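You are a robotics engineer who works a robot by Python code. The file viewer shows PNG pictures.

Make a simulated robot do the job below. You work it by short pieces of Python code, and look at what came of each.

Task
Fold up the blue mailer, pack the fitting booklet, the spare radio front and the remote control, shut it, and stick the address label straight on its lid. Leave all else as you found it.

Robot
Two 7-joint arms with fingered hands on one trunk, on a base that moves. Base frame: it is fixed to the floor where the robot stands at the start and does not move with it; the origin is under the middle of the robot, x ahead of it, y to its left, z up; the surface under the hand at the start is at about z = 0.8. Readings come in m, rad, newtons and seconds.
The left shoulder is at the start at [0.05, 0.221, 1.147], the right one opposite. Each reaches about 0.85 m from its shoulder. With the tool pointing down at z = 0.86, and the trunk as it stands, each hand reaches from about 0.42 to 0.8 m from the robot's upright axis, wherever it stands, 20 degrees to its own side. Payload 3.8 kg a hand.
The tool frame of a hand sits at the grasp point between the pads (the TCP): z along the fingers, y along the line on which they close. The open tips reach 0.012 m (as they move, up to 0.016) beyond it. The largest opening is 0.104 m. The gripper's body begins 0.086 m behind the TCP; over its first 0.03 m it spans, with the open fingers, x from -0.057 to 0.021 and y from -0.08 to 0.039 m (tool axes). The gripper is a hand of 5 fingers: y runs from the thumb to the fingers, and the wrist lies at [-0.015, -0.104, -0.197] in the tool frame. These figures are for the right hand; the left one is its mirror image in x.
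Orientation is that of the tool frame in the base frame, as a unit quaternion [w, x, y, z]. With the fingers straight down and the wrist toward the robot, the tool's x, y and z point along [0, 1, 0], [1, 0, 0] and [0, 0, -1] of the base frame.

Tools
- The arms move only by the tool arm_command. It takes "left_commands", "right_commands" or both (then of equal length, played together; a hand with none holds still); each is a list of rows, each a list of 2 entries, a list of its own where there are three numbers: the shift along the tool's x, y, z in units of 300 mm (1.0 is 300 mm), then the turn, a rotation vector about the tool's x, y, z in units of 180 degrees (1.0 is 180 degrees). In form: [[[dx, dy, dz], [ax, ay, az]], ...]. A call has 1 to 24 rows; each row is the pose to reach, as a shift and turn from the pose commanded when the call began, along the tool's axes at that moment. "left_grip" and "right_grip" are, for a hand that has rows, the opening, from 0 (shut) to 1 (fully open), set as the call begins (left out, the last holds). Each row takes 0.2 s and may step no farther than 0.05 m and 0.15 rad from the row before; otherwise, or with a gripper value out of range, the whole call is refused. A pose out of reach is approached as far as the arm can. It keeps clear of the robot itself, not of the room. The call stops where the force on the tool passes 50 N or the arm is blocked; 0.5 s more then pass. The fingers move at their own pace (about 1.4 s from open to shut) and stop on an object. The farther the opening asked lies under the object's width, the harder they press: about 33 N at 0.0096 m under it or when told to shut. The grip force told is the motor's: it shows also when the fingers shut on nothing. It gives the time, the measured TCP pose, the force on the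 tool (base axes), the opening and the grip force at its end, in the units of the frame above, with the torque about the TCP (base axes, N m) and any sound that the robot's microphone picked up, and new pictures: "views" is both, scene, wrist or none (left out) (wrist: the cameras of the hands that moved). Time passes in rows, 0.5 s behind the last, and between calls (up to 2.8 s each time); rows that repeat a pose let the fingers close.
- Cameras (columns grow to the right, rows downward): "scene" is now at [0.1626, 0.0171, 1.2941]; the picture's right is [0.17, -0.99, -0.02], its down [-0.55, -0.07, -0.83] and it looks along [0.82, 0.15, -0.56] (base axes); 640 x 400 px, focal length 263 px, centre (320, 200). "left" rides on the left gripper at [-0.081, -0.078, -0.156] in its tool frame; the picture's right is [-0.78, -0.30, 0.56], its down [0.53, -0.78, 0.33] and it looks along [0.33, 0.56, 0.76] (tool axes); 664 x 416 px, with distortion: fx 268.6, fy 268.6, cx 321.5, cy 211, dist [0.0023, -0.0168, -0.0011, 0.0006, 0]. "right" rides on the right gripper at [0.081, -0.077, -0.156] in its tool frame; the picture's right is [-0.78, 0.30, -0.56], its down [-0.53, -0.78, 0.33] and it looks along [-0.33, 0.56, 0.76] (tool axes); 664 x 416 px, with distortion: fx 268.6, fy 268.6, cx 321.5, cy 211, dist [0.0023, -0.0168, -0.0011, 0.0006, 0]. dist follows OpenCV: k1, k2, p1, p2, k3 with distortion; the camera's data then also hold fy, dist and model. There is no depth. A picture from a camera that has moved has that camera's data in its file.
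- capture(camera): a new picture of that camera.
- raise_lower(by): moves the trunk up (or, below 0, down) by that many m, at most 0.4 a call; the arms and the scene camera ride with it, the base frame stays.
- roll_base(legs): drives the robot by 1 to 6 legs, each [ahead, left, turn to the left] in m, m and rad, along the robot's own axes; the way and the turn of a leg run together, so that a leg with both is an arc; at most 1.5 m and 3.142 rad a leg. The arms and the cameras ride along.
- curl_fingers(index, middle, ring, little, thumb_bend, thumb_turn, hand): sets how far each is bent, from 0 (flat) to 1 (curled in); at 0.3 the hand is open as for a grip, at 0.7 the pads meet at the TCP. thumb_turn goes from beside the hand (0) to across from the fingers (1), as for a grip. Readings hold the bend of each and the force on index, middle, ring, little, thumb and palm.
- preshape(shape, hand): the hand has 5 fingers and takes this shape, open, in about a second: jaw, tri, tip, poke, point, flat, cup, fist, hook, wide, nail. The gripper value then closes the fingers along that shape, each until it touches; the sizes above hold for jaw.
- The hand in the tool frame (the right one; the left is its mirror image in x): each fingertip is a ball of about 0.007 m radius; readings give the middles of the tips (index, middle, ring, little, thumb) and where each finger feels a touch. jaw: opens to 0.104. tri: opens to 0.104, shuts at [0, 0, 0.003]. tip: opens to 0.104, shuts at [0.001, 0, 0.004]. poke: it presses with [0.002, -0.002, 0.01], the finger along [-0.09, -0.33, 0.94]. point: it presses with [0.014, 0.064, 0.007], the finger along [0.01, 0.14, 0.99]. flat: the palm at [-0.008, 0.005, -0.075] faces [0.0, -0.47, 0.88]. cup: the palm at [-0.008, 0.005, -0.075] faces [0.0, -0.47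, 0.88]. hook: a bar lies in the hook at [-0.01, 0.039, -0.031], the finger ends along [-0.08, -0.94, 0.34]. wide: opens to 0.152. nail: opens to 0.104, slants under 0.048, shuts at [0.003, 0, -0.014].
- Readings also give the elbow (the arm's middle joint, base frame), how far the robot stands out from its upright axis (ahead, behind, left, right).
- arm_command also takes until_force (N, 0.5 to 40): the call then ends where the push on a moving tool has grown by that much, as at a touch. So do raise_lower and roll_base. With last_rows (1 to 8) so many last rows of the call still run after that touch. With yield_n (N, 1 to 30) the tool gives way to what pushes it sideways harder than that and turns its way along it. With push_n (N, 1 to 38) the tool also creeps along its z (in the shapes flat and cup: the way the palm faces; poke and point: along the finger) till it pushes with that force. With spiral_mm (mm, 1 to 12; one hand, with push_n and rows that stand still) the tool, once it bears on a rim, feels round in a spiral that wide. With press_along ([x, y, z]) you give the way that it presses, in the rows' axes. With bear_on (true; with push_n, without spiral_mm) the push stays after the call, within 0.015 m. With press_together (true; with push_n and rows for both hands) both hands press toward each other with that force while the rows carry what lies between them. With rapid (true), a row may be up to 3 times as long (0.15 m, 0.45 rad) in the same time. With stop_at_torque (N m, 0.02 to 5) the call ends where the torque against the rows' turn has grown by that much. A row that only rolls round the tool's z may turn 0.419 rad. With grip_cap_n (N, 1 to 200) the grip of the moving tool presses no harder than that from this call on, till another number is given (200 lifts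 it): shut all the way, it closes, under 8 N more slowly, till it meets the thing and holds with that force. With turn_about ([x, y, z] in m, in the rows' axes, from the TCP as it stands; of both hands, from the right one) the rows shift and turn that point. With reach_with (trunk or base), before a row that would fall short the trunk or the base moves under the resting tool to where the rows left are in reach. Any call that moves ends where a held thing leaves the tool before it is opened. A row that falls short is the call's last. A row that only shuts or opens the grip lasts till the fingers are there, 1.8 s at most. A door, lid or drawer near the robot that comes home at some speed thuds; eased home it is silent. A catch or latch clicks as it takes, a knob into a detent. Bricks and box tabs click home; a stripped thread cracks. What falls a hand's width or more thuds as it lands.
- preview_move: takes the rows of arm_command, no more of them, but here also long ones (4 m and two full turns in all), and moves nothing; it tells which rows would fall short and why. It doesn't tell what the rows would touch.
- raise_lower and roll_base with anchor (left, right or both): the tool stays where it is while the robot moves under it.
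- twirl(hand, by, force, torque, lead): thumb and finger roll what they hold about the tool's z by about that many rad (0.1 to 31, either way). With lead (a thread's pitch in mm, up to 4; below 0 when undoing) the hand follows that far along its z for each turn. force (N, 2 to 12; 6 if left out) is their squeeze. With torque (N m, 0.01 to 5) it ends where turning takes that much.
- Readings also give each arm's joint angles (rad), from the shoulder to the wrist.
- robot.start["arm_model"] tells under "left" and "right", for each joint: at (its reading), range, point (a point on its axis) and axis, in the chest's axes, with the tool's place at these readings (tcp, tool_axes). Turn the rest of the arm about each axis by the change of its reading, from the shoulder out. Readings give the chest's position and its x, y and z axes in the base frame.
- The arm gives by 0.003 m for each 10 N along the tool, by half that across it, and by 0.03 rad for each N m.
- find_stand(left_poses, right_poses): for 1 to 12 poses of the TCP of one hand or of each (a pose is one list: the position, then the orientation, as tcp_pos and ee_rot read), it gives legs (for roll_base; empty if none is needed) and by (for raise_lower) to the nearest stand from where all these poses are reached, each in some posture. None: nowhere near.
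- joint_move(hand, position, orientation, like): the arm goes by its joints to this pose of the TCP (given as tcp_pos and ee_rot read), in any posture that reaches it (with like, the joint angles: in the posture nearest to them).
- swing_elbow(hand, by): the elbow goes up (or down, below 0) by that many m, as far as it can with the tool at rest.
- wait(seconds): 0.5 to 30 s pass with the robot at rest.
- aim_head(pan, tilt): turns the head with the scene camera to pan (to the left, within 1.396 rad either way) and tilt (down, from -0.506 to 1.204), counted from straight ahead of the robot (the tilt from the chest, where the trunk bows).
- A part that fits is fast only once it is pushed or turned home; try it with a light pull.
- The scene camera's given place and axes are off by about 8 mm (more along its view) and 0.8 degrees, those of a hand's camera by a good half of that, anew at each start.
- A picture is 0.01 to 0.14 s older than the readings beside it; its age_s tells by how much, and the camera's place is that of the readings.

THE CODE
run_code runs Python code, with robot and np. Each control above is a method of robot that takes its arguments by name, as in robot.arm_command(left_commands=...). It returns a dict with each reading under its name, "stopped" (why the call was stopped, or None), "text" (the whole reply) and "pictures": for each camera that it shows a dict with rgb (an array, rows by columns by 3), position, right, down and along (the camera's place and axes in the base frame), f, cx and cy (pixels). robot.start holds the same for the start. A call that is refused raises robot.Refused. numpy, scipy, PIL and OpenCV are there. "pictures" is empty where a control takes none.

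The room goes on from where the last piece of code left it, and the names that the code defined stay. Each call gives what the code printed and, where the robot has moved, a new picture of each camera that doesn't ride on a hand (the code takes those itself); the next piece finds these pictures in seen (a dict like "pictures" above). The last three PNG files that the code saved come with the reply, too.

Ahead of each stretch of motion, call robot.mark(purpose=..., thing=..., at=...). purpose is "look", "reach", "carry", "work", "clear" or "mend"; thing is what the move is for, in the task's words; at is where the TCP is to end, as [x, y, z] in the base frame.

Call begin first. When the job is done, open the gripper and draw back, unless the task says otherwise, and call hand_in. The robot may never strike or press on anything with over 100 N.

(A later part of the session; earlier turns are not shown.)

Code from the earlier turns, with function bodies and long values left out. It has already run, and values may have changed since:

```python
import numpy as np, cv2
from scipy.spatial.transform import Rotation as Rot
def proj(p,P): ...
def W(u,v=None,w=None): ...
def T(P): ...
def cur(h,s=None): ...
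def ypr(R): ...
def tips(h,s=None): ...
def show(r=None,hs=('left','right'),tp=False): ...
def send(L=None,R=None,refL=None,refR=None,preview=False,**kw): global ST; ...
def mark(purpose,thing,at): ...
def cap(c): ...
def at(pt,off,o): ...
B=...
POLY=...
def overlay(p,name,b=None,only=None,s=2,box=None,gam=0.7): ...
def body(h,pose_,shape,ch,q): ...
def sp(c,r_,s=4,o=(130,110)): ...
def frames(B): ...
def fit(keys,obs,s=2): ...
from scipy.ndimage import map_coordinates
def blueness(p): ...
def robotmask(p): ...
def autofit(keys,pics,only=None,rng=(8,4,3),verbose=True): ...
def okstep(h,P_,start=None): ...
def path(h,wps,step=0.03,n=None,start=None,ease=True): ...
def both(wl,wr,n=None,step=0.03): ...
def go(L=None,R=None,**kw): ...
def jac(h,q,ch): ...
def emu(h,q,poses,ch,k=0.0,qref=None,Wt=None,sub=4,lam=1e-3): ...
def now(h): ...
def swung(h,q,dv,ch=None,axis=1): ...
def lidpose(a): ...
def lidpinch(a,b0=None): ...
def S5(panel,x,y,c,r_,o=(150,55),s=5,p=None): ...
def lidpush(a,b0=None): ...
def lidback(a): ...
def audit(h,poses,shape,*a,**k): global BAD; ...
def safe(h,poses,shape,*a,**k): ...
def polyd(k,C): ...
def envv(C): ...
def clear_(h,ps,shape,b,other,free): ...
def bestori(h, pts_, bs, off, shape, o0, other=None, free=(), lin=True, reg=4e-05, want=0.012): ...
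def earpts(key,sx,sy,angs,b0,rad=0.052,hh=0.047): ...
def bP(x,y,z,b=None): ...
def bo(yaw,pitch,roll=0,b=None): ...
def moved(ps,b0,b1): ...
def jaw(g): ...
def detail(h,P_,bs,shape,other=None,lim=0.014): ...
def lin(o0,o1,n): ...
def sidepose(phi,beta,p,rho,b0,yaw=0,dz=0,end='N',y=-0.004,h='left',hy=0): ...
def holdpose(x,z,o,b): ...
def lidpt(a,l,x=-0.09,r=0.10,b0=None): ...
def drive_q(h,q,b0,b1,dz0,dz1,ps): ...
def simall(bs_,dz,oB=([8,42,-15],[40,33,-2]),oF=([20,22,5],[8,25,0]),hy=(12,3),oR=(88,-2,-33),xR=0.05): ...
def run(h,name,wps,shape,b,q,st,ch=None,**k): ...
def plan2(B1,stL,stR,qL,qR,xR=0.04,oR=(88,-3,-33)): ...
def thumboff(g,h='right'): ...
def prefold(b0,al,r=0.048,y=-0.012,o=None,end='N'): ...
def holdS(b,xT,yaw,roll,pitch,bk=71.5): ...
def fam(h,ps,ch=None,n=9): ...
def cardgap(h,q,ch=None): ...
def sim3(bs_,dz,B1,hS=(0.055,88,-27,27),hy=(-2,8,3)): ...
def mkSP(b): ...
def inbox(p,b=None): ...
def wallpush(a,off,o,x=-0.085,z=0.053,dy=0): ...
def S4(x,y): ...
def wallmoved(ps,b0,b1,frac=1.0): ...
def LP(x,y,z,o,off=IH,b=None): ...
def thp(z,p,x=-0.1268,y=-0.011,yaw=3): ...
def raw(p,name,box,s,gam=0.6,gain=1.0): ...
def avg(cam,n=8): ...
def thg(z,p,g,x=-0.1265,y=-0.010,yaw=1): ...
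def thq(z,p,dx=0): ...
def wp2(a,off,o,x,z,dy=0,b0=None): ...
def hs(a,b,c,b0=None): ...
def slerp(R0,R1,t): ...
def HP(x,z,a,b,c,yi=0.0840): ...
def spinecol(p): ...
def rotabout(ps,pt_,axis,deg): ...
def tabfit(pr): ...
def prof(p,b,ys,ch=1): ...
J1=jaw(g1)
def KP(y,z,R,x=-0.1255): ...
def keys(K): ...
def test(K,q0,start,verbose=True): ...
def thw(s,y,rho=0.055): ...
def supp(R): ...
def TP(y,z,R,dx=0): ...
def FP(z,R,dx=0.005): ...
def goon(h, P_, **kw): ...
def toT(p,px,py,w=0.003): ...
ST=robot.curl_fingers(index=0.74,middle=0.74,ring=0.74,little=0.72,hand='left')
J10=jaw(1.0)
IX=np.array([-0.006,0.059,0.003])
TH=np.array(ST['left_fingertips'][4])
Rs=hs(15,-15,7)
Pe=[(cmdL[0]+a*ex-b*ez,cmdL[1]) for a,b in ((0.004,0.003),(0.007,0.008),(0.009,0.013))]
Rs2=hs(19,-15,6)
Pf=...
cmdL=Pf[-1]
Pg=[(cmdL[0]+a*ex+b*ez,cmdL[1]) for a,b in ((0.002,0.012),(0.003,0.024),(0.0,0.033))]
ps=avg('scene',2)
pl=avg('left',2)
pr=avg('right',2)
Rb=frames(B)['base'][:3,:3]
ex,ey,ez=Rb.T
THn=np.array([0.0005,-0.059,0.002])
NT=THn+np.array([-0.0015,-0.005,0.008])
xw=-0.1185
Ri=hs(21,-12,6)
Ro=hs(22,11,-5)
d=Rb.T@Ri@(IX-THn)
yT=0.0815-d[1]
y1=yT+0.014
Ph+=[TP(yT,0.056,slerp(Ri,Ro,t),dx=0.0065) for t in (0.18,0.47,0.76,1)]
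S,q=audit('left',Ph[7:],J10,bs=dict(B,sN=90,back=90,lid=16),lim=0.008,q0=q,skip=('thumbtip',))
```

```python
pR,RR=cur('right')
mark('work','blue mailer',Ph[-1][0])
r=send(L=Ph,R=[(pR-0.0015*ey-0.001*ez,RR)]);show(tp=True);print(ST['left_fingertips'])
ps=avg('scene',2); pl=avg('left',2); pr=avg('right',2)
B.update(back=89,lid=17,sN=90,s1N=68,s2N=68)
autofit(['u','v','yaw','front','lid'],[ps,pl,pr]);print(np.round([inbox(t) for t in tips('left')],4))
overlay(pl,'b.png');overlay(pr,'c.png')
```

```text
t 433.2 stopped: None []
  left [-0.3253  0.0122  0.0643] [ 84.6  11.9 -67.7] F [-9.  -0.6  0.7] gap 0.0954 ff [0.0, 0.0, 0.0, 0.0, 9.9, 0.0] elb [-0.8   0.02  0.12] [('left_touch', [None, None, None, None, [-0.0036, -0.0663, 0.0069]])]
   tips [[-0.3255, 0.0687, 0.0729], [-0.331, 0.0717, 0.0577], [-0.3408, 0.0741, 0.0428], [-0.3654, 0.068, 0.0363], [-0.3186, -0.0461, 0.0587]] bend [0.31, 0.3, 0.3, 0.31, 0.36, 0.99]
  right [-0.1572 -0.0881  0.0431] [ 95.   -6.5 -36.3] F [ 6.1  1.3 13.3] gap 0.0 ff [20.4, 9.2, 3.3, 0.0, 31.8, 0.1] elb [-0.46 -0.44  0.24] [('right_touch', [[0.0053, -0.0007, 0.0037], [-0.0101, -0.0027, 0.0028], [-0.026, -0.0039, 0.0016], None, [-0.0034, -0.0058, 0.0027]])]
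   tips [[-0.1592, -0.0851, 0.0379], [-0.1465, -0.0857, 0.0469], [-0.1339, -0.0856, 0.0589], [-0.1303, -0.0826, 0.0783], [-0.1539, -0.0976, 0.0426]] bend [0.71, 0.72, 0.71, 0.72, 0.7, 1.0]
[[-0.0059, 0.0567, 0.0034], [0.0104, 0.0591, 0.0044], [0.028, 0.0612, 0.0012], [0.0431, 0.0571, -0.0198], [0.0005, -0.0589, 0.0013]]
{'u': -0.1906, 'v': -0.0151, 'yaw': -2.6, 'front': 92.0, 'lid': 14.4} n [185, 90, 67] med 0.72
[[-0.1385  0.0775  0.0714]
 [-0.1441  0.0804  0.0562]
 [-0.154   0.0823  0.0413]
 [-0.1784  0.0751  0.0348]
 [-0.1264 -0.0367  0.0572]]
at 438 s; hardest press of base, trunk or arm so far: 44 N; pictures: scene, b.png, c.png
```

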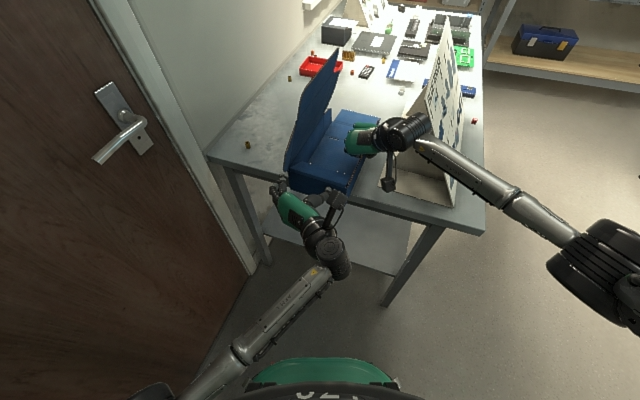

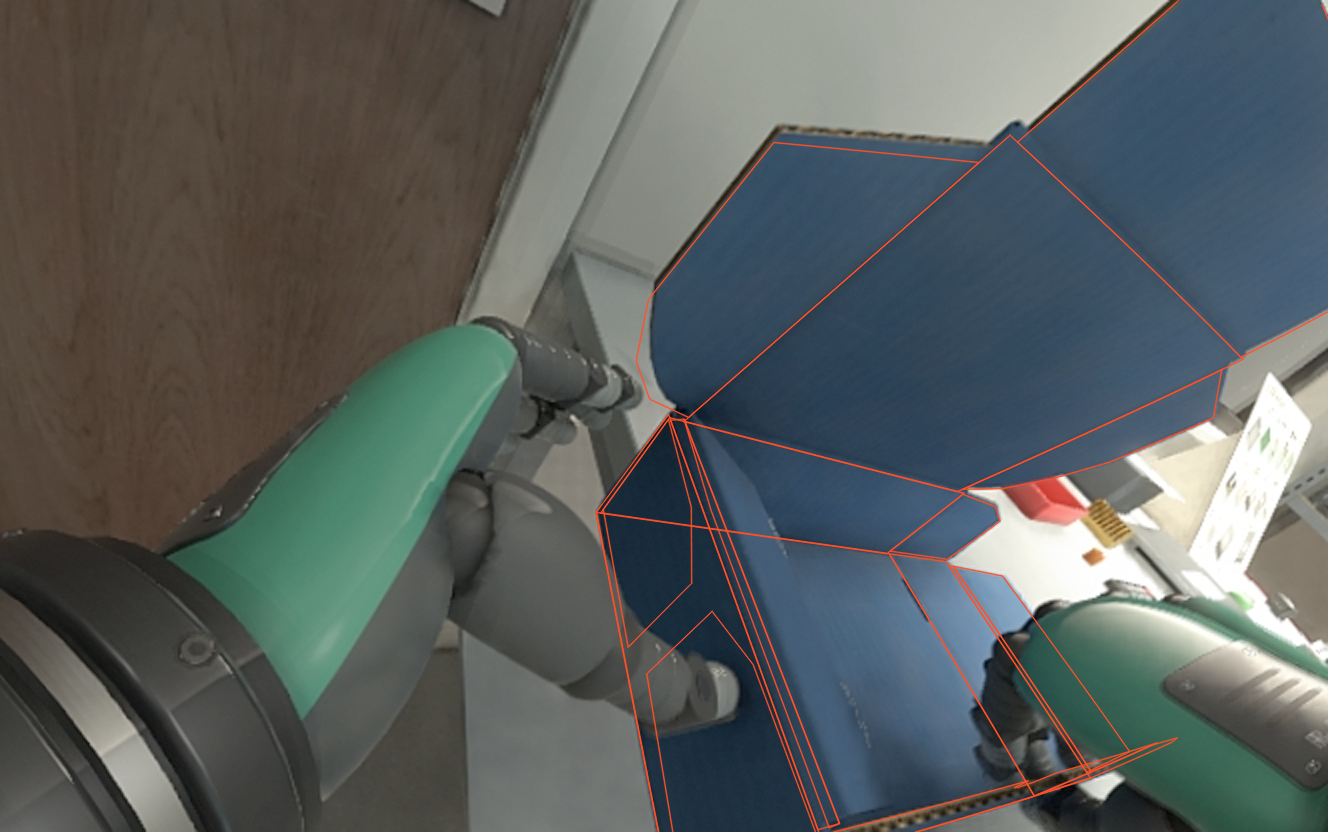

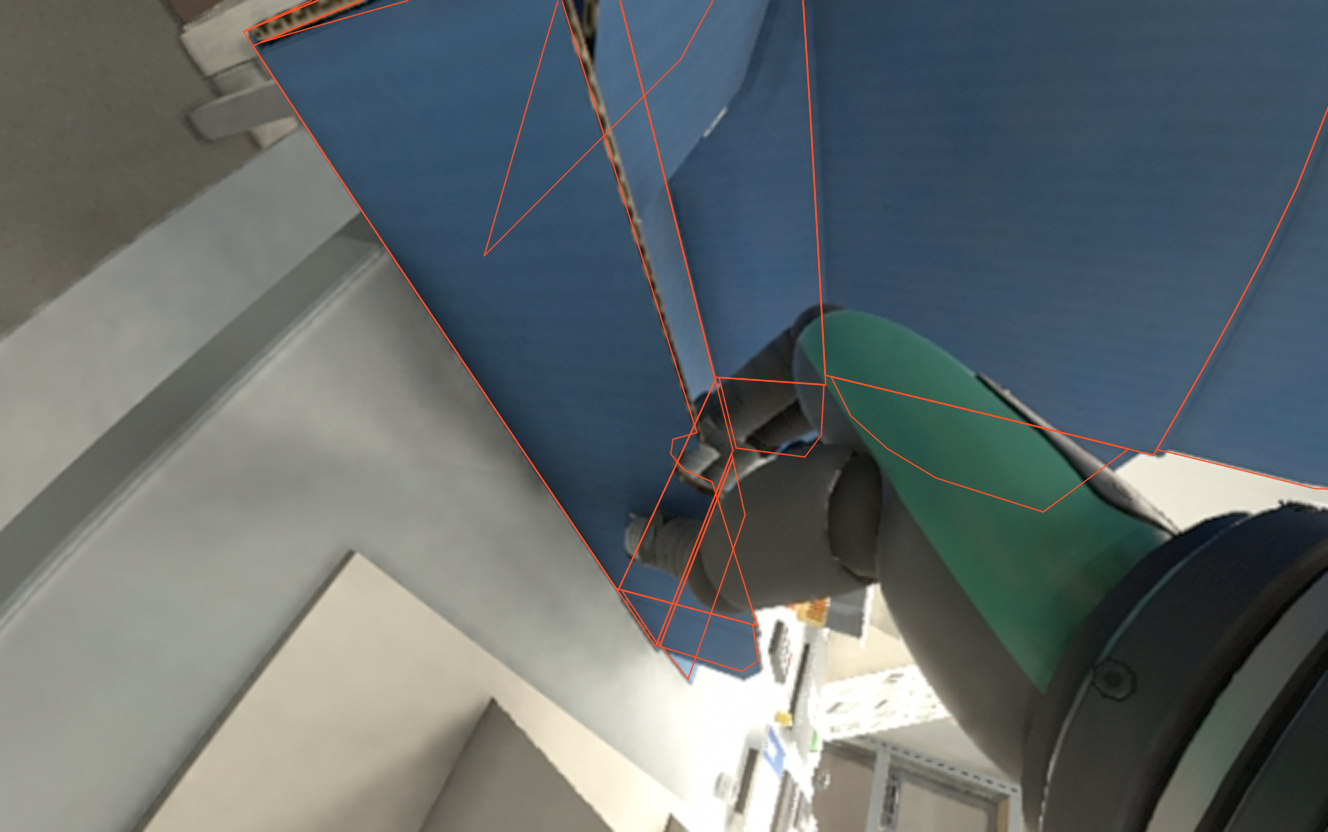

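```python
def backang(p,name='a.png',show_=True):
    bl=blueness(p);out=[]
    b0=dict(B,back=90)
    for z in np.arange(0.012,0.062,0.004):
        ys=np.arange(0.066,0.098,0.0002)
        uv=proj(p,np.array([W(bP(-0.115,y,z,b0)) for y in ys]));v=map_coordinates(bl,[uv[:,1],uv[:,0]],order=1)
        lo,hi=v[:15].mean(),v[-15:].mean();j=np.argmax(v<(lo+hi)/2);out.append((z,ys[j]))
    out=np.array(out);k=np.polyfit(out[:,0],out[:,1],1);print('edge y',(out[:,1]*1000).round(1),'lean %.1f'%np.degrees(k[0]),'y0 %.4f'%k[1])
    c=proj(p,W(bP(-0.115,0.075,0.04)))[0].astype(int)
    if show_: raw(p,name,(c[0]-40,c[1]-45,c[0]+45,c[1]+40),12,0.45)
backang(pl)
for n in ('pl_h','pl_a'): pass
```

```text
edge y [79.4 79.2 79.  78.8 78.6 78.4 78.4 78.4 77.6 77.2 76.8 76.8 76.8] lean -3.4 y0 0.0802
at 438 s; hardest press of base, trunk or arm so far: 44 N; pictures: a.png
```

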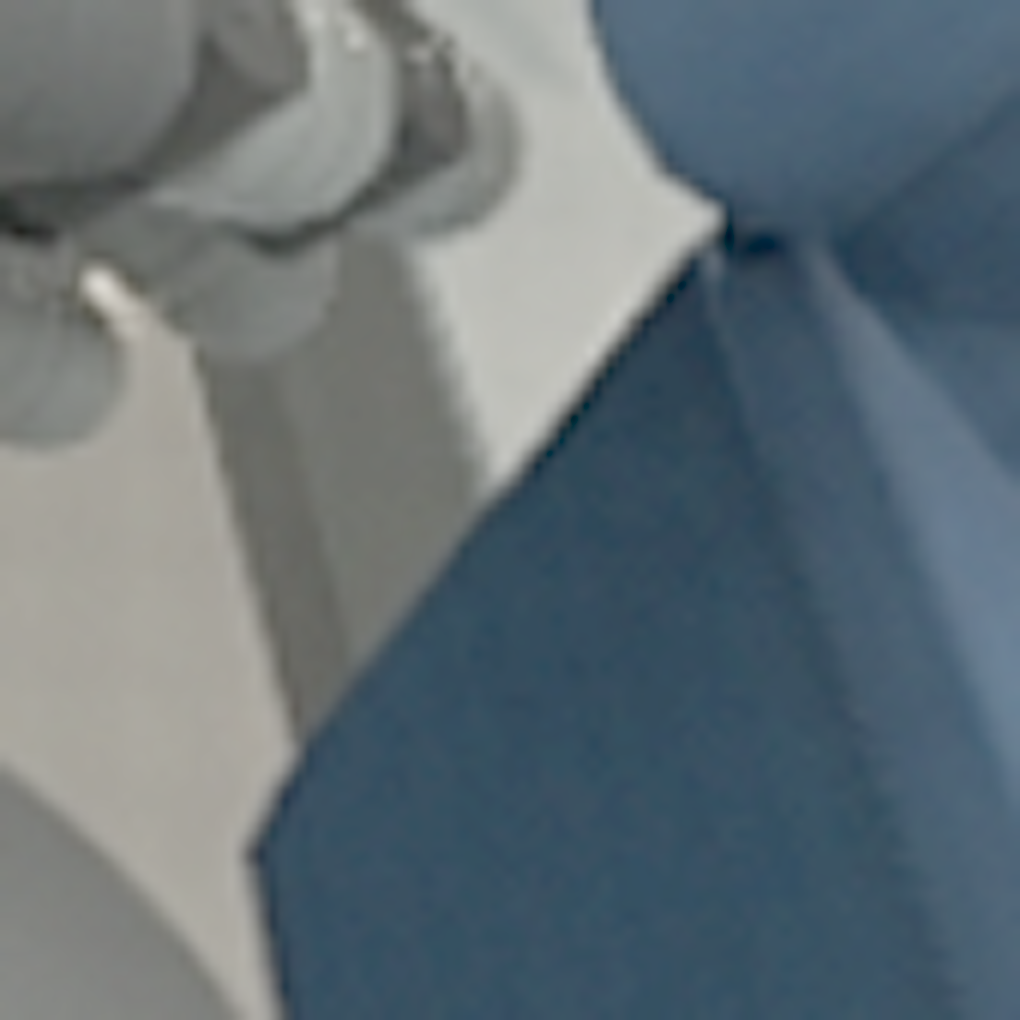

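```python
Rb=frames(B)['base'][:3,:3];ex,ey,ez=Rb.T
cmdL=Ph[-1];THa=np.array([0.0005,-0.059,0.0015]);THb=np.array([0,-0.023,0.003])
t0=inbox(cmdL[0]+cmdL[1]@THa);print(t0)
R4=hs(21,15,-14)
Pi=[at(bP(t0[0]+0.001,t0[1],t0[2]),THa+(THb-THa)*t,slerp(cmdL[1],R4,t*t)) for t in (0.3,0.55,0.78,0.95,1)]
assert okstep('left',Pi,cmdL)
S,q=audit('left',Pi[-2:],J1,bs=dict(B,u=B['u']+0.004),lim=0.008,skip=('thumbtip',))
pR,RR=cur('right')
mark('work','blue mailer',Pi[-1][0])
r=send(L=Pi,refL=cmdL,left_grip=0.28,R=[(pR-0.0015*ey,RR),(pR-0.003*ey,RR)]);show(tp=True);print(ST['left_fingertips'])
ps=cap('scene'); pr=cap('right')
autofit(['u','v','yaw','front','lid'],[ps,pr]);print(np.round([inbox(t) for t in tips('left')],4),B['back']+B['lid'])
overlay(pr,'c.png')
```

```text
[-0.12103527 -0.03605007  0.0561873 ]
left err 0.000 {'sN': (0.003, 'f0tip', 0), 's1N': (0.003, 'f0tip', 0)} min|j6| 1.36 limit j7 0.31 q [ 0.2  -0.06 -0.86  1.45 -1.36 -1.37  2.7 ]
t 439.9 stopped: None []
  left [-0.3193 -0.0249  0.0648] [ 67.4  31.9 -64.9] F [-7.8 -1.6  2.2] gap 0.034 ff [0.0, 0.0, 0.0, 0.0, 8.5, 0.1] elb [-0.77  0.01  0.13] [('left_touch', [None, None, None, None, [-0.0015, -0.0234, 0.0123]])]
   tips [[-0.3165, -0.0006, 0.0744], [-0.3235, -0.001, 0.0594], [-0.3325, 0.0022, 0.0453], [-0.3498, 0.0041, 0.0358], [-0.3156, -0.043, 0.0579]] bend [0.56, 0.58, 0.58, 0.58, 0.59, 1.0]
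  right [-0.1556 -0.0918  0.0436] [ 94.9  -6.4 -36.3] F [ 9.1  1.1 13.3] gap 0.0 ff [22.0, 8.1, 1.9, 0.0, 30.0, 0.0] elb [-0.46 -0.44  0.24] [('right_touch', [[0.0052, -0.0018, 0.0038], [-0.0095, -0.0032, 0.0032], [-0.0279, -0.0044, -0.0004], None, [-0.0033, -0.0052, 0.0034]])]
   tips [[-0.1578, -0.0899, 0.0372], [-0.1449, -0.0894, 0.0474], [-0.1328, -0.0899, 0.0594], [-0.1287, -0.0864, 0.0788], [-0.1523, -0.1013, 0.0431]] bend [0.71, 0.72, 0.72, 0.72, 0.7, 1.0]
[[-0.0058, 0.0253, 0.0038], [0.0104, 0.0224, 0.0027], [0.0272, 0.0233, 0.0002], [0.0429, 0.025, -0.0118], [0.0018, -0.0195, 0.0024]]
{'u': -0.1854, 'v': -0.0163, 'yaw': -5.2, 'front': 91.2, 'lid': 13.6} n [185, 79] med 0.51
[[-0.132   0.0038  0.0729]
 [-0.139   0.0027  0.0579]
 [-0.1482  0.0051  0.0438]
 [-0.1656  0.0054  0.0343]
 [-0.1272 -0.0384  0.0564]] 102.64256993019404
at 440 s; hardest press of base, trunk or arm so far: 44 N; pictures: scene, c.png
```

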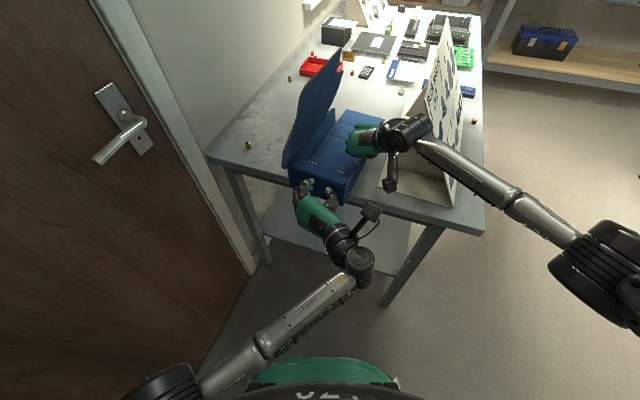

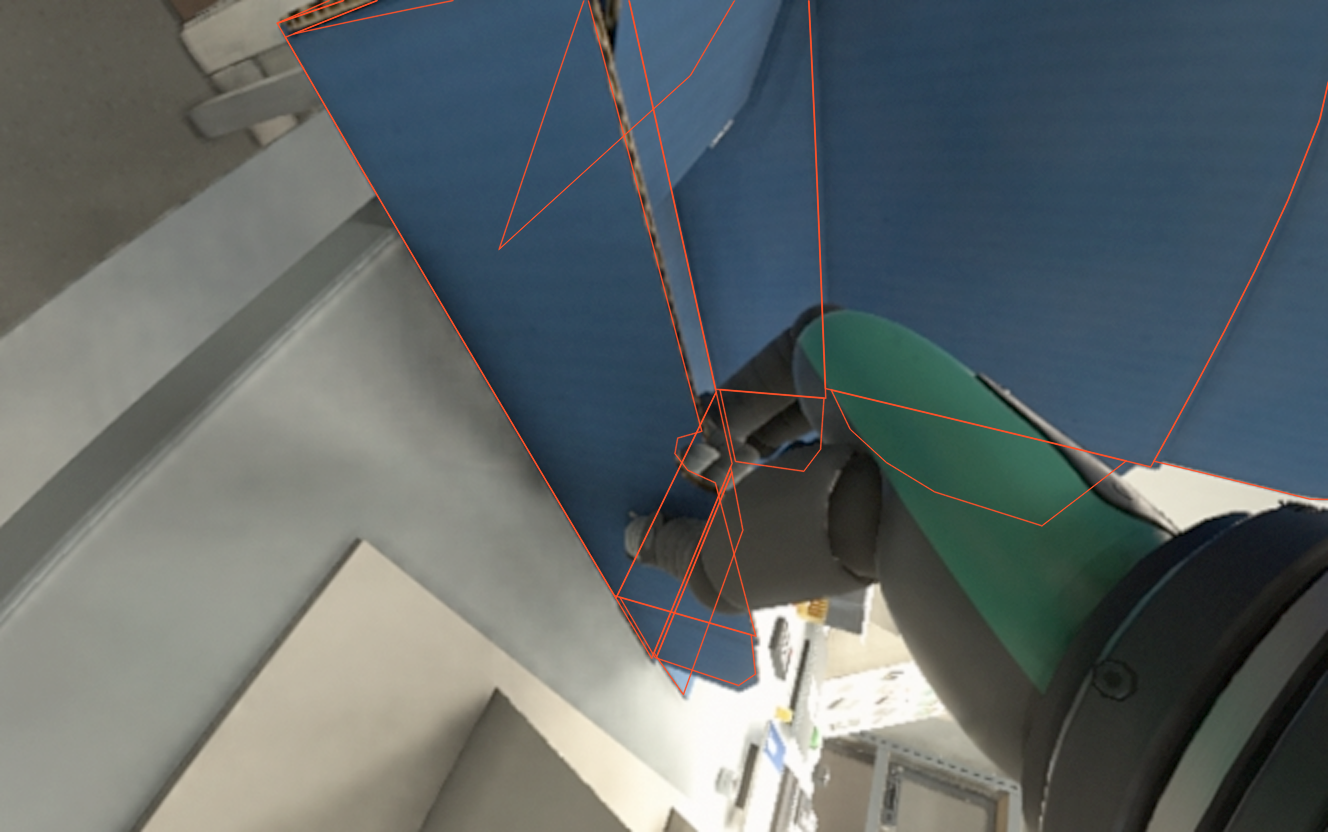

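```python
import inspect
show(tp=True)
ps=cap('scene');pl=cap('left');pr=cap('right')
overlay(ps,'a.png');overlay(pl,'b.png');overlay(pr,'c.png')
print(THn,NT,xw,Pi[-1][0],ypr(Pi[-1][1]))
print(POLY)
```

```text
t 439.9 stopped: None []
  left [-0.3193 -0.0249  0.0648] [ 67.4  31.9 -64.9] F [-7.8 -1.6  2.2] gap 0.034 ff [0.0, 0.0, 0.0, 0.0, 8.5, 0.1] elb [-0.77  0.01  0.13] [('left_touch', [None, None, None, None, [-0.0015, -0.0234, 0.0123]])]
   tips [[-0.3165, -0.0006, 0.0744], [-0.3235, -0.001, 0.0594], [-0.3325, 0.0022, 0.0453], [-0.3498, 0.0041, 0.0358], [-0.3156, -0.043, 0.0579]] bend [0.56, 0.58, 0.58, 0.58, 0.59, 1.0]
  right [-0.1556 -0.0918  0.0436] [ 94.9  -6.4 -36.3] F [ 9.1  1.1 13.3] gap 0.0 ff [22.0, 8.1, 1.9, 0.0, 30.0, 0.0] elb [-0.46 -0.44  0.24] [('right_touch', [[0.0052, -0.0018, 0.0038], [-0.0095, -0.0032, 0.0032], [-0.0279, -0.0044, -0.0004], None, [-0.0033, -0.0052, 0.0034]])]
   tips [[-0.1578, -0.0899, 0.0372], [-0.1449, -0.0894, 0.0474], [-0.1328, -0.0899, 0.0594], [-0.1287, -0.0864, 0.0788], [-0.1523, -0.1013, 0.0431]] bend [0.71, 0.72, 0.72, 0.72, 0.7, 1.0]
[ 0.0005 -0.059   0.002 ] [-0.001 -0.064  0.01 ] -0.1185 [-0.31777757 -0.02403612  0.06395704] [ 67.6  32.2 -64.9]
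{'base': [(-0.117, -0.075), (0.117, -0.075), (0.117, 0.075), (-0.117, 0.075)], 'front': [(-0.1145, -0.075), (0.1145, -0.075), (0.1145, -0.1445), (0.011, -0.1445), (0.007, -0.1365), (0, -0.134), (-0.007, -0.1365), (-0.011, -0.1445), (-0.1145, -0.1445)], 'back': [(-0.1145, 0.075), (0.1145, 0.075), (0.1145, 0.1435), (-0.1145, 0.1435)], 'lid': [(-0.1068, 0.1435), (0.1068, 0.1435), (0.1068, 0.2885), (-0.1068, 0.2885)], 'tuck': [(-0.103, 0.2885), (0.103, 0.2885), (0.103, 0.338), (0.098, 0.349), (0.088, 0.3535), (-0.088, 0.3535), (-0.098, 0.349), (-0.103, 0.338)], 'eFN': [(-0.1145, -0.078), (-0.185, -0.078), (-0.185, -0.127), (-0.16, -0.139), (-0.1145, -0.1425)], 'eBN': [(-0.1145, 0.078), (-0.185, 0.078), (-0.185, 0.127), (-0.16, 0.139), (-0.1145, 0.1425)], 'sN': [(-0.117, -0.075), (-0.188, -0.075), (-0.188, 0.075), (-0.117, 0.075)], 's1N': [(-0.188, -0.0715), (-0.194, -0.0715), (-0.194, 0.0715), (-0.188, 0.0715)], 's2N': [(-0.194, -0.0715), (-0.264, -0.068), (-0.264, 0.068), (-0.194, 0.0715)], 'wN': [(-0.1068, 0.147), (-0.135, 0.158), (-0.155, 0.18), (-0.168, 0.208), (-0.168, 0.261), (-0.1068, 0.28)], 'eFF': [(0.1145, -0.078), (0.185, -0.078), (0.185, -0.127), (0.16, -0.139), (0.1145, -0.1425)], 'eBF': [(0.1145, 0.078), (0.185, 0.078), (0.185, 0.127), (0.16, 0.139), (0.1145, 0.1425)], 'sF': [(0.117, -0.075), (0.188, -0.075), (0.188, 0.075), (0.117, 0.075)], 's1F': [(0.188, -0.0715), (0.194, -0.0715), (0.194, 0.0715), (0.188, 0.0715)], 's2F': [(0.194, -0.0715), (0.264, -0.068), (0.264, 0.068), (0.194, 0.0715)], 'wF': [(0.1068, 0.147), (0.135, 0.158), (0.155, 0.18), (0.168, 0.208), (0.168, 0.261), (0.1068, 0.28)]}
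at 440 s; hardest press of base, trunk or arm so far: 44 N; pictures: a.png, b.png, c.png
```

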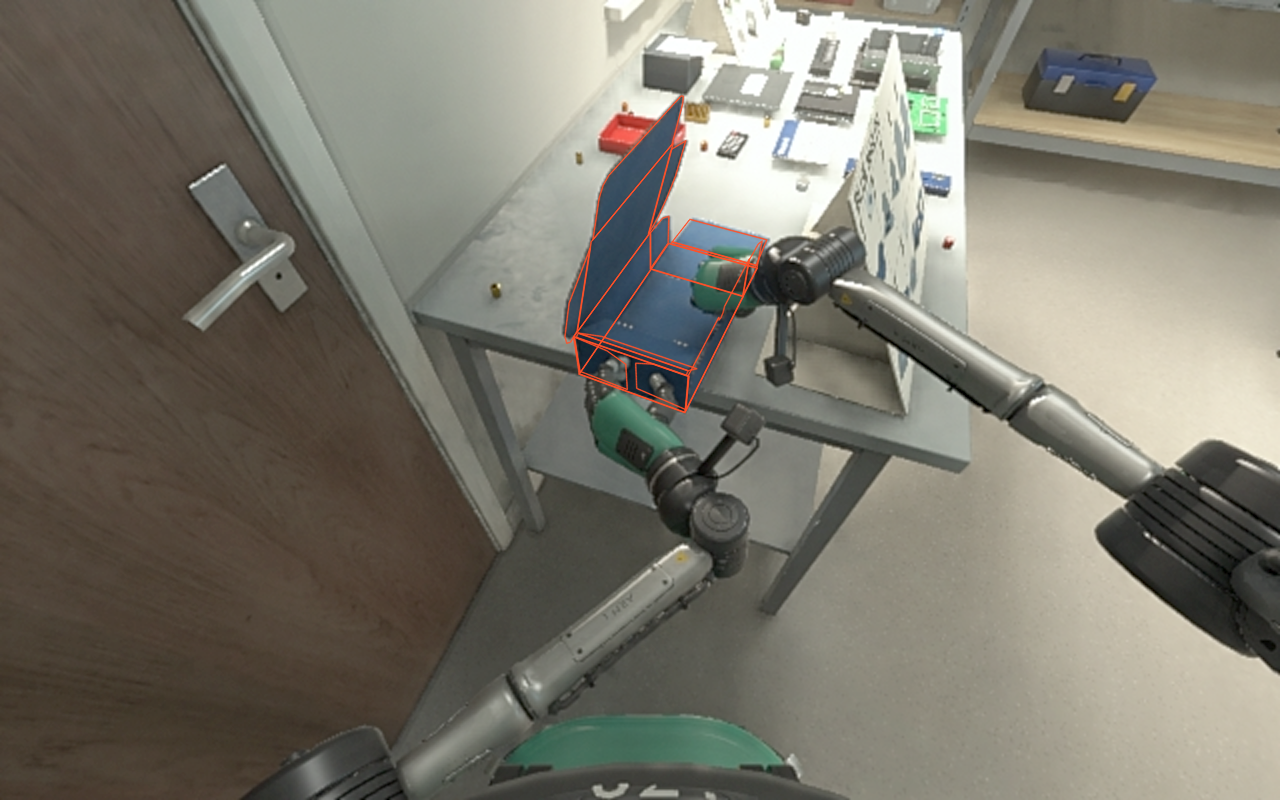

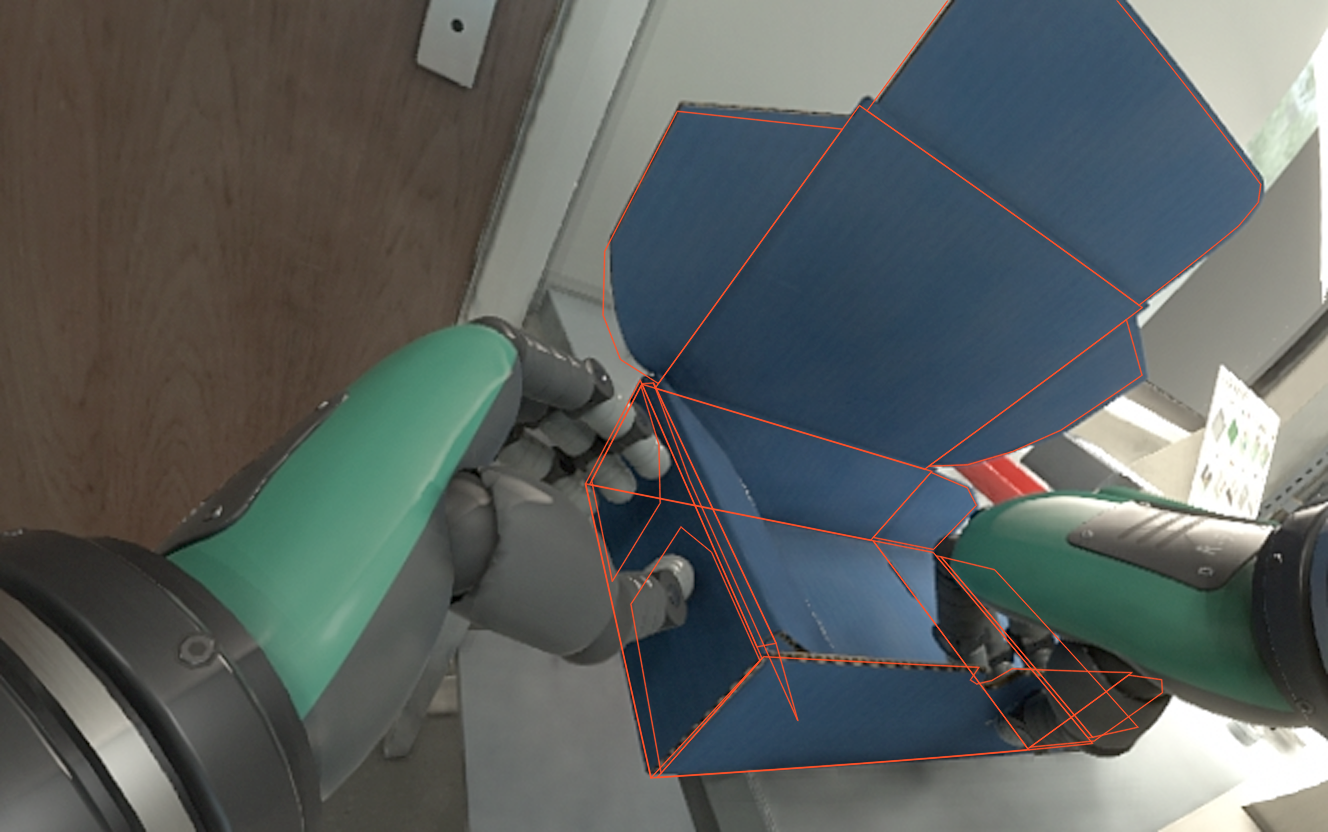

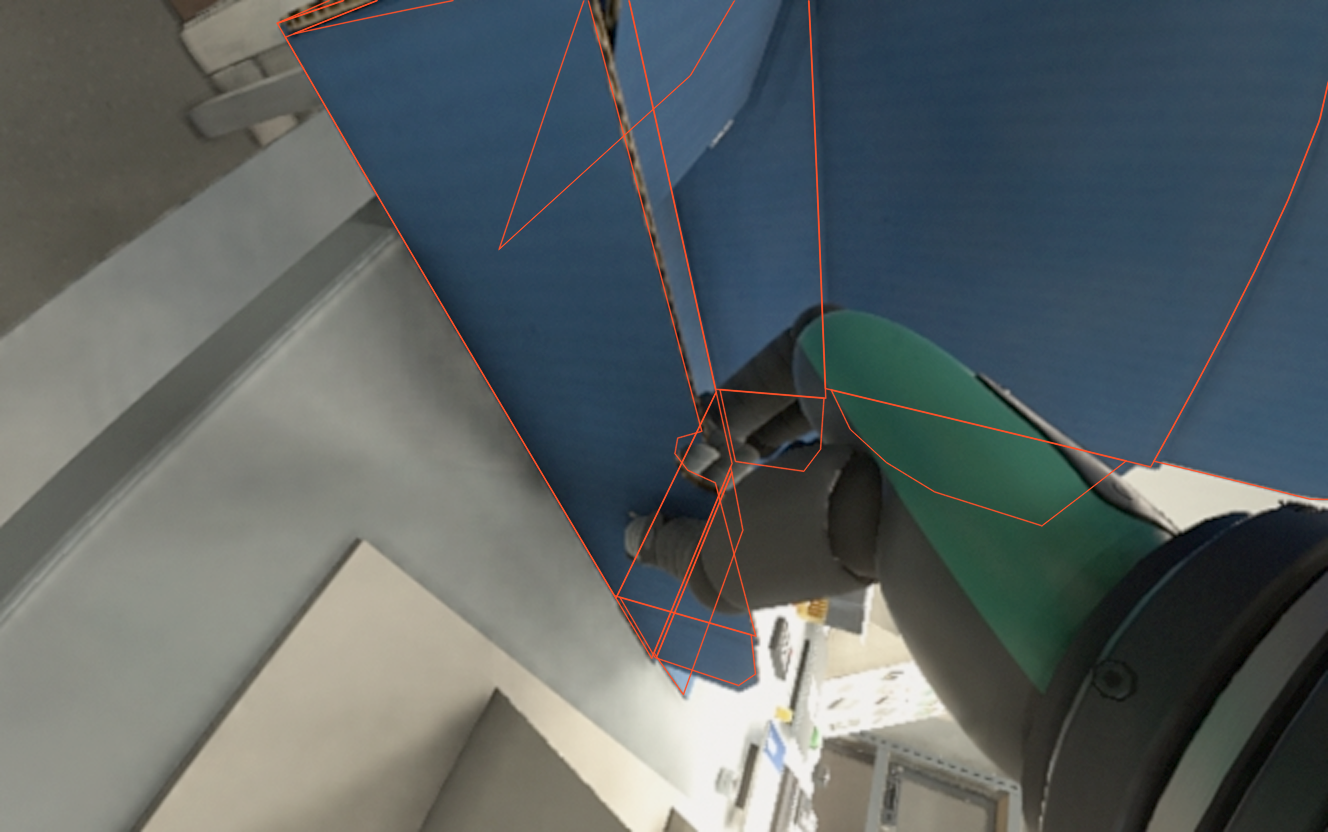

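```python
Rb=frames(B)['base'][:3,:3];ex,ey,ez=Rb.T
pL,RL=cur('left')
tl=np.array([(t-pL)@RL for t in tips('left')]);print(tl.round(4))
print([inbox(t).round(4) for t in tips('left')])
print(Rot.from_matrix(hs(21,15,-14).T@RL).as_rotvec()*57.3)
```

```text
[[-0.0058  0.0253  0.0038]
 [ 0.0104  0.0224  0.0027]
 [ 0.0272  0.0233  0.0002]
 [ 0.0429  0.025  -0.0118]
 [ 0.0018 -0.0195  0.0024]]
[array([-0.132 ,  0.0038,  0.0729]), array([-0.139 ,  0.0027,  0.0579]), array([-0.1482,  0.0051,  0.0438]), array([-0.1656,  0.0054,  0.0343]), array([-0.1272, -0.0384,  0.0564])]
[-1.91114404  0.60939783 -0.82486158]
at 440 s; hardest press of base, trunk or arm so far: 44 N; pictures: none, as the robot has not moved
```

```python
THn=tl[4].copy();NT=np.array([-0.0015,-0.0234,0.0123])
cmd=Pi[-1];tc=inbox(cmd[0]+cmd[1]@THn);xw=tc[0]+supp(cmd[1]);print(tc,xw)
y0,z0=tc[1],tc[2]
keys=[(hs(20,21,-45),0.001),(hs(26,15,-75),0.0025),(hs(41,5,-86),0.004),(hs(52,0,-87),0.005)]
Pr=[];Rp=cmd[1];dp=0
for R,dx in keys:
    n=int(np.ceil(Rot.from_matrix(Rp.T@R).magnitude()/0.11))
    for i in range(1,n+1):
        Pr.append(TP(y0,z0,slerp(Rp,R,i/n),dp+(dx-dp)*i/n))
    Rp,dp=R,dx
print(len(Pr),okstep('left',Pr,cmd))
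for i,(p,R) in enumerate(Pr): print(i,[ (inbox(p+R@t)*1000).round().astype(int).tolist() for t in tl],round(supp(R),4))
_=audit('left',Pr,tl*[-1,1,1],other=now('right'),skip=(('thumb','sN'),))
print(jaw(0.28))
```

```text
[-0.12564057 -0.03734167  0.05556228] -0.11467365034263721
17 True
0 [[-129, 3, 76], [-136, 4, 61], [-146, 7, 48], [-163, 9, 39], [-125, -37, 56]] 0.0109
1 [[-127, 1, 80], [-135, 3, 66], [-144, 8, 53], [-162, 11, 45], [-125, -37, 56]] 0.0108
2 [[-125, -2, 84], [-133, 2, 70], [-143, 9, 58], [-161, 13, 51], [-125, -37, 56]] 0.0107
3 [[-123, -5, 87], [-131, 1, 74], [-141, 9, 63], [-159, 14, 57], [-124, -37, 56]] 0.0105
4 [[-120, -8, 90], [-129, -1, 78], [-139, 8, 68], [-157, 15, 63], [-124, -37, 56]] 0.0104
5 [[-117, -11, 92], [-126, -2, 80], [-136, 8, 72], [-154, 16, 68], [-124, -37, 56]] 0.0101
6 [[-114, -14, 93], [-122, -4, 83], [-132, 7, 75], [-150, 16, 73], [-123, -37, 56]] 0.0098
7 [[-110, -17, 94], [-119, -6, 85], [-129, 6, 79], [-146, 16, 78], [-122, -37, 56]] 0.0095
8 [[-107, -20, 95], [-116, -9, 87], [-125, 5, 82], [-142, 15, 82], [-122, -37, 56]] 0.0092
9 [[-104, -24, 96], [-112, -12, 88], [-121, 3, 85], [-137, 14, 87], [-121, -37, 56]] 0.0088
10 [[-101, -28, 96], [-109, -14, 90], [-117, 0, 88], [-133, 12, 91], [-121, -37, 56]] 0.0084
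11 [[-97, -30, 94], [-104, -16, 89], [-111, -1, 88], [-125, 12, 93], [-120, -37, 56]] 0.0078
12 [[-93, -33, 93], [-99, -19, 89], [-105, -3, 89], [-118, 11, 94], [-119, -37, 56]] 0.0072
13 [[-90, -36, 91], [-95, -21, 88], [-100, -5, 88], [-112, 10, 96], [-118, -37, 56]] 0.0072
14 [[-87, -39, 89], [-92, -24, 86], [-95, -7, 88], [-105, 8, 96], [-118, -37, 56]] 0.0072
15 [[-83, -41, 86], [-88, -25, 84], [-90, -8, 86], [-99, 7, 95], [-117, -37, 56]] 0.0072
16 [[-80, -43, 82], [-84, -27, 81], [-86, -10, 83], [-92, 6, 93], [-117, -37, 56]] 0.0072
left err 0.000 {'eFN': (-0.004, 'thumbtip', 15), 'eBN': (0.012, 'f1tip', 0), 'sN': (-0.01, 'thumbtip', 15), 's1N': (0.004, 'f0tip', 0), 's2N': (0.005, 'f1tip', 7), 'other': (0.035, 'f0', 'palm', 16)} min|j6| 0.71 limit j7 0.34 q [ 0.62  0.55 -1.16  1.81 -0.49 -0.71  1.33]
[[ 0.006    0.02192  0.00372]
 [-0.011    0.02192  0.004  ]
 [-0.02728  0.0222   0.     ]
 [-0.04228  0.02316 -0.01396]
 [ 0.      -0.02292  0.00272]]
at 440 s; hardest press of base, trunk or arm so far: 44 N; pictures: none, as the robot has not moved
```

```python
mark('work','mailer side wall',Pr[9][0])
send(L=Pr[:10],refL=cmd);show(tp=True)
print([ (inbox(t)*1000).round(1).tolist() for t in tips('left')])
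ps=cap('scene');pr=cap('right');autofit(['u','v','yaw','front','lid'],[ps,pr],only=['base','front','lid','tuck','s2F','sF','wF'])
overlay(ps,'a.png',s=5,box=(260,30,420,230))
```

```text
t 442.4 stopped: None []
  left [-0.3098 -0.0367  0.077 ] [ 19.4  63.4 -17.7] F [-12.3   3.9   3.2] gap 0.0319 ff [0.1, 0.0, 0.0, 0.0, 12.5, 0.0] elb [-0.77  0.1   0.14] [('left_touch', [None, None, None, None, [-0.0027, -0.0312, 0.0123]])]
   tips [[-0.2971, -0.0321, 0.096], [-0.3026, -0.0174, 0.0899], [-0.3111, -0.0038, 0.0873], [-0.3255, 0.01, 0.0903], [-0.3152, -0.047, 0.0517]] bend [0.59, 0.59, 0.59, 0.58, 0.57, 1.0]
  right [-0.1559 -0.0919  0.0435] [ 94.7  -6.4 -36.2] F [ 8.6 -0.2 13.5] gap 0.0 ff [21.9, 8.9, 1.6, 0.1, 30.9, 0.1] elb [-0.46 -0.44  0.24] [('right_touch', [[0.0054, -0.0007, 0.0034], [-0.0102, -0.0031, 0.0027], [-0.027, -0.0064, -0.0002], None, [-0.003, -0.0051, 0.0027]])]
   tips [[-0.1581, -0.09, 0.0371], [-0.145, -0.0909, 0.0476], [-0.133, -0.0901, 0.0593], [-0.1289, -0.0865, 0.0787], [-0.1526, -0.1014, 0.043]] bend [0.71, 0.72, 0.72, 0.72, 0.7, 1.0]
[[-109.9, -25.9, 94.5], [-116.7, -11.8, 88.4], [-126.3, 1.1, 85.8], [-142.0, 13.5, 88.8], [-126.5, -42.4, 50.2]]
{'u': -0.1852, 'v': -0.016, 'yaw': -5.4, 'front': 90.7, 'lid': 16.6} n [113, 66] med 0.49
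at 442 s; hardest press of base, trunk or arm so far: 44 N; pictures: scene, a.png
```

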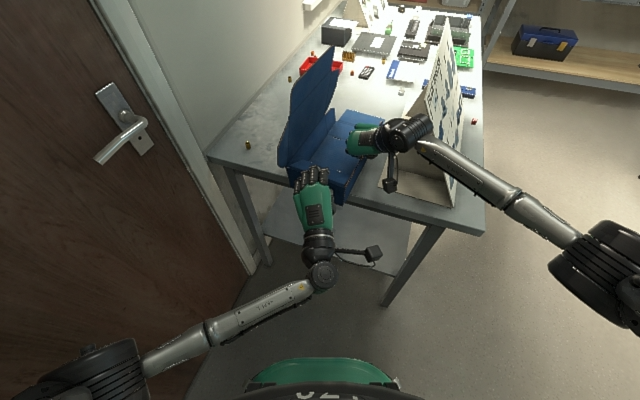

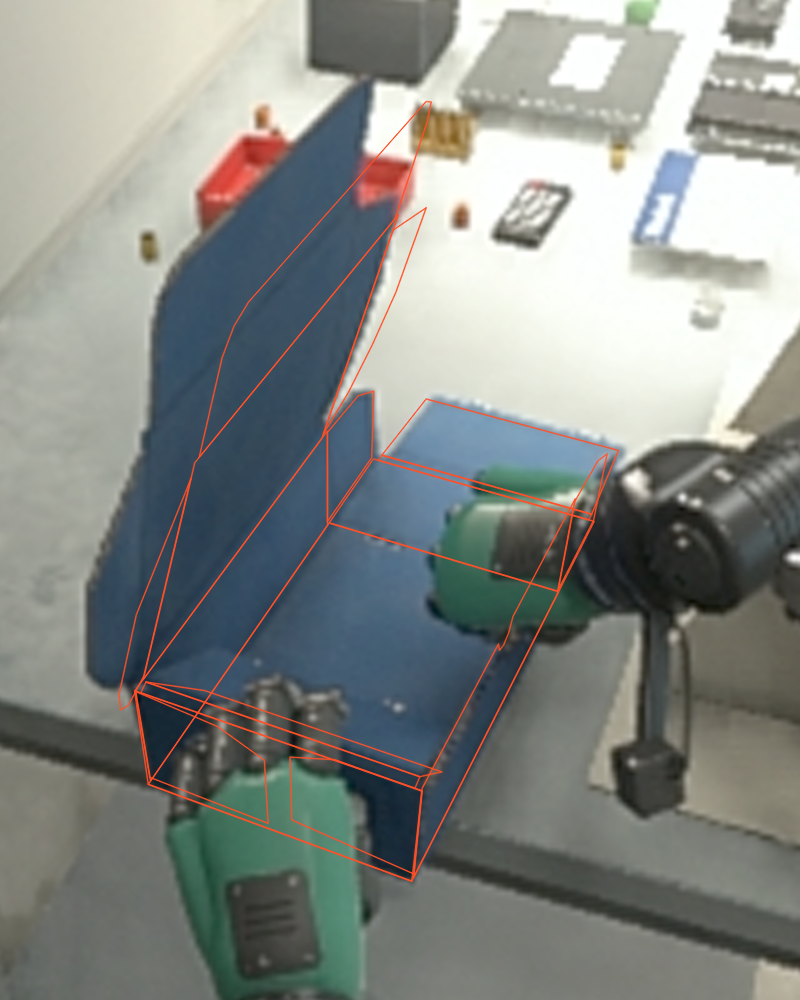

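```python
B['back']=82;B['lid']=13.6
pl=cap('left')
autofit(['back','lid'],[ps,pr],only=['back','lid','tuck','wF','eBF'],rng=(8,5,3))
overlay(ps,'a.png',s=5,box=(260,30,420,230));overlay(pl,'b.png');overlay(pr,'c.png')
```

```text
{'back': 87.7, 'lid': 10.1} n [79, 1] med 0.7
at 442 s; hardest press of base, trunk or arm so far: 44 N; pictures: a.png, b.png, c.png
```

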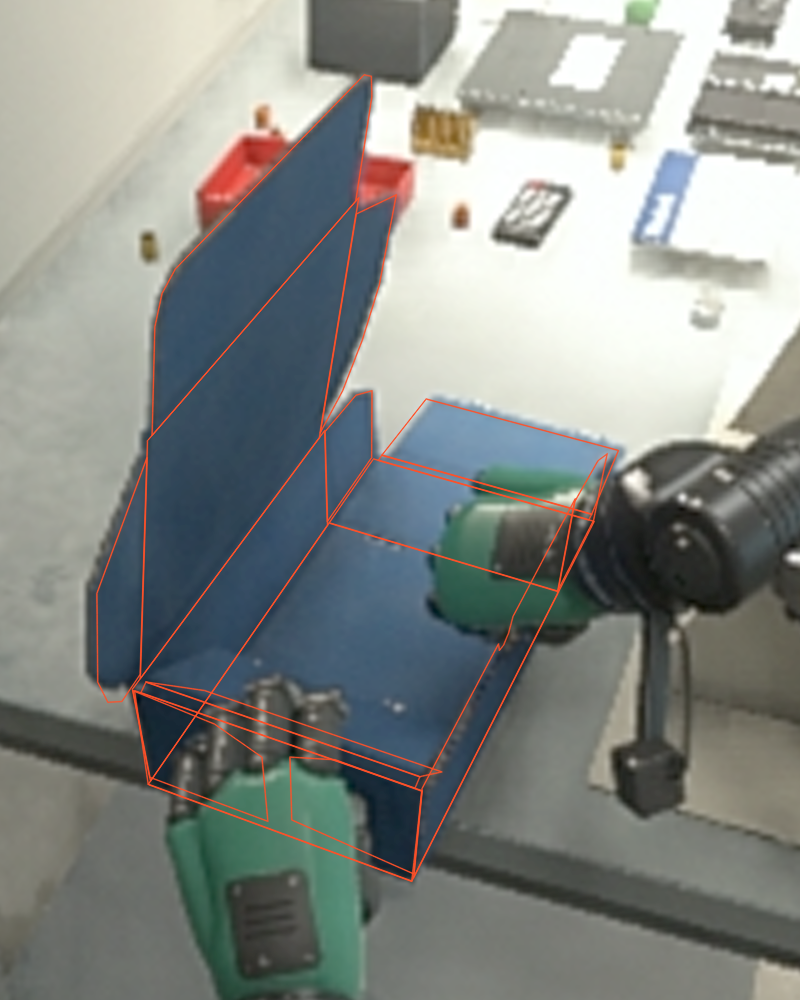

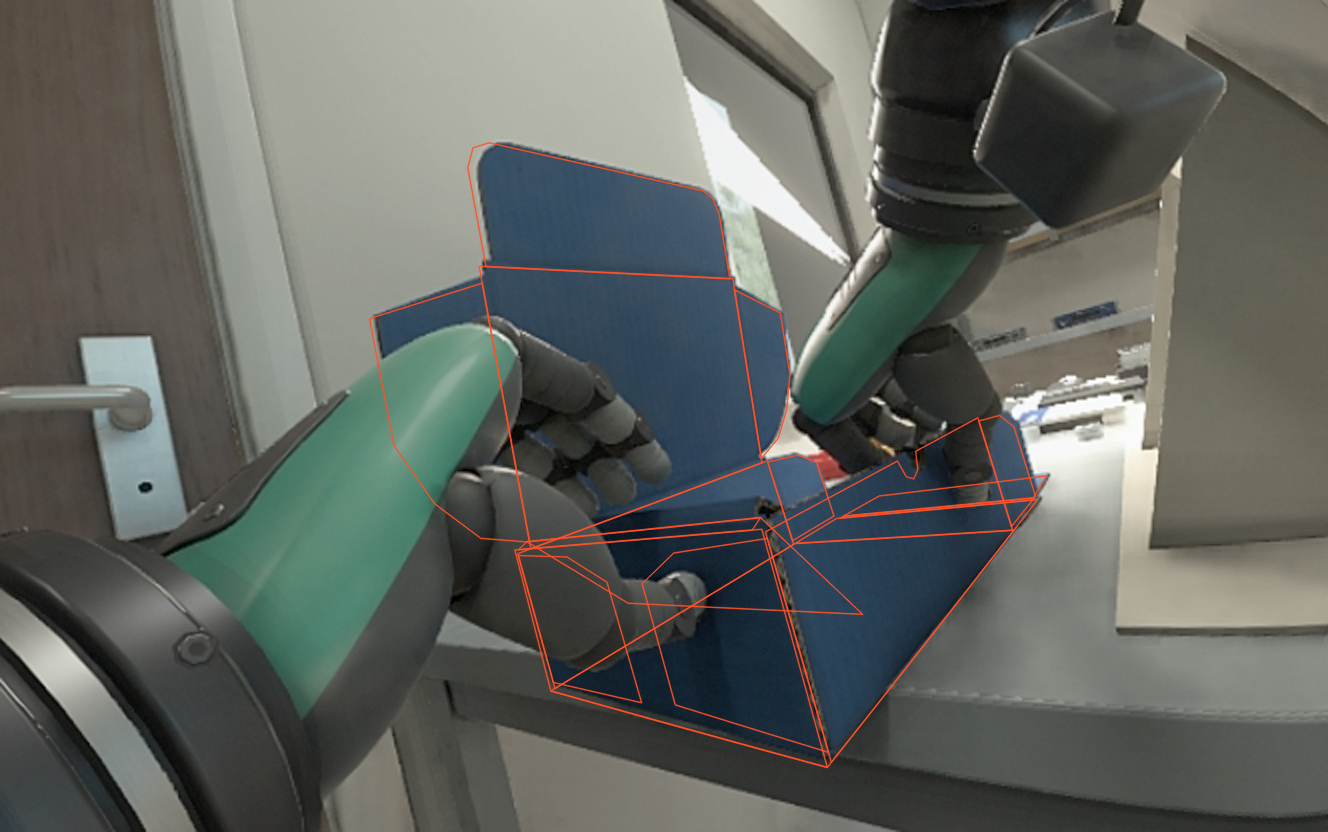

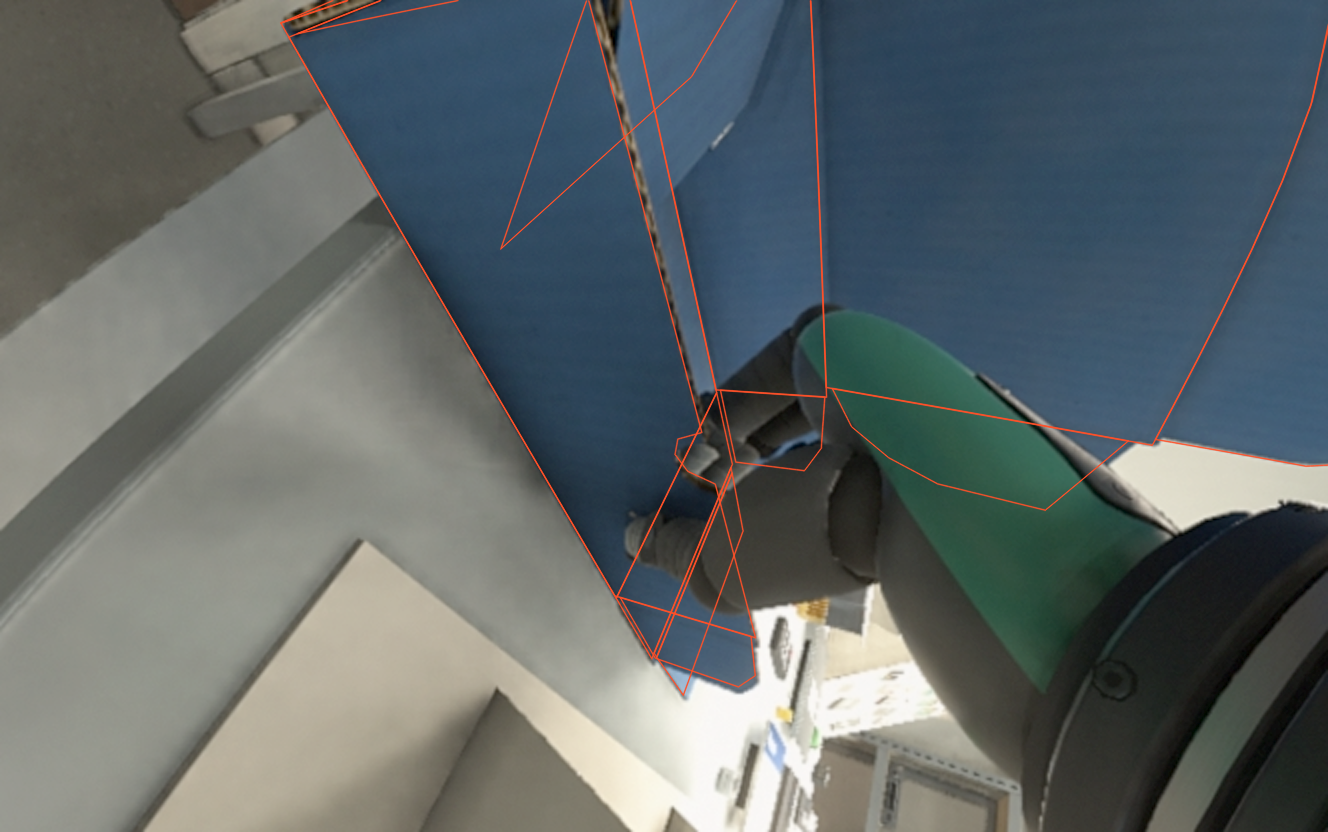

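```python
pl=avg('left',4)
raw(pl,'a.png',(355,232,415,292),16,0.5)
overlay(pl,'b.png',s=16,box=(355,232,415,292))
print(inbox(T(pl['position'])),ST['t'])
```

```text
[-0.24588313 -0.17302589  0.1026847 ] 442.4
at 442 s; hardest press of base, trunk or arm so far: 44 N; pictures: a.png, b.png
```

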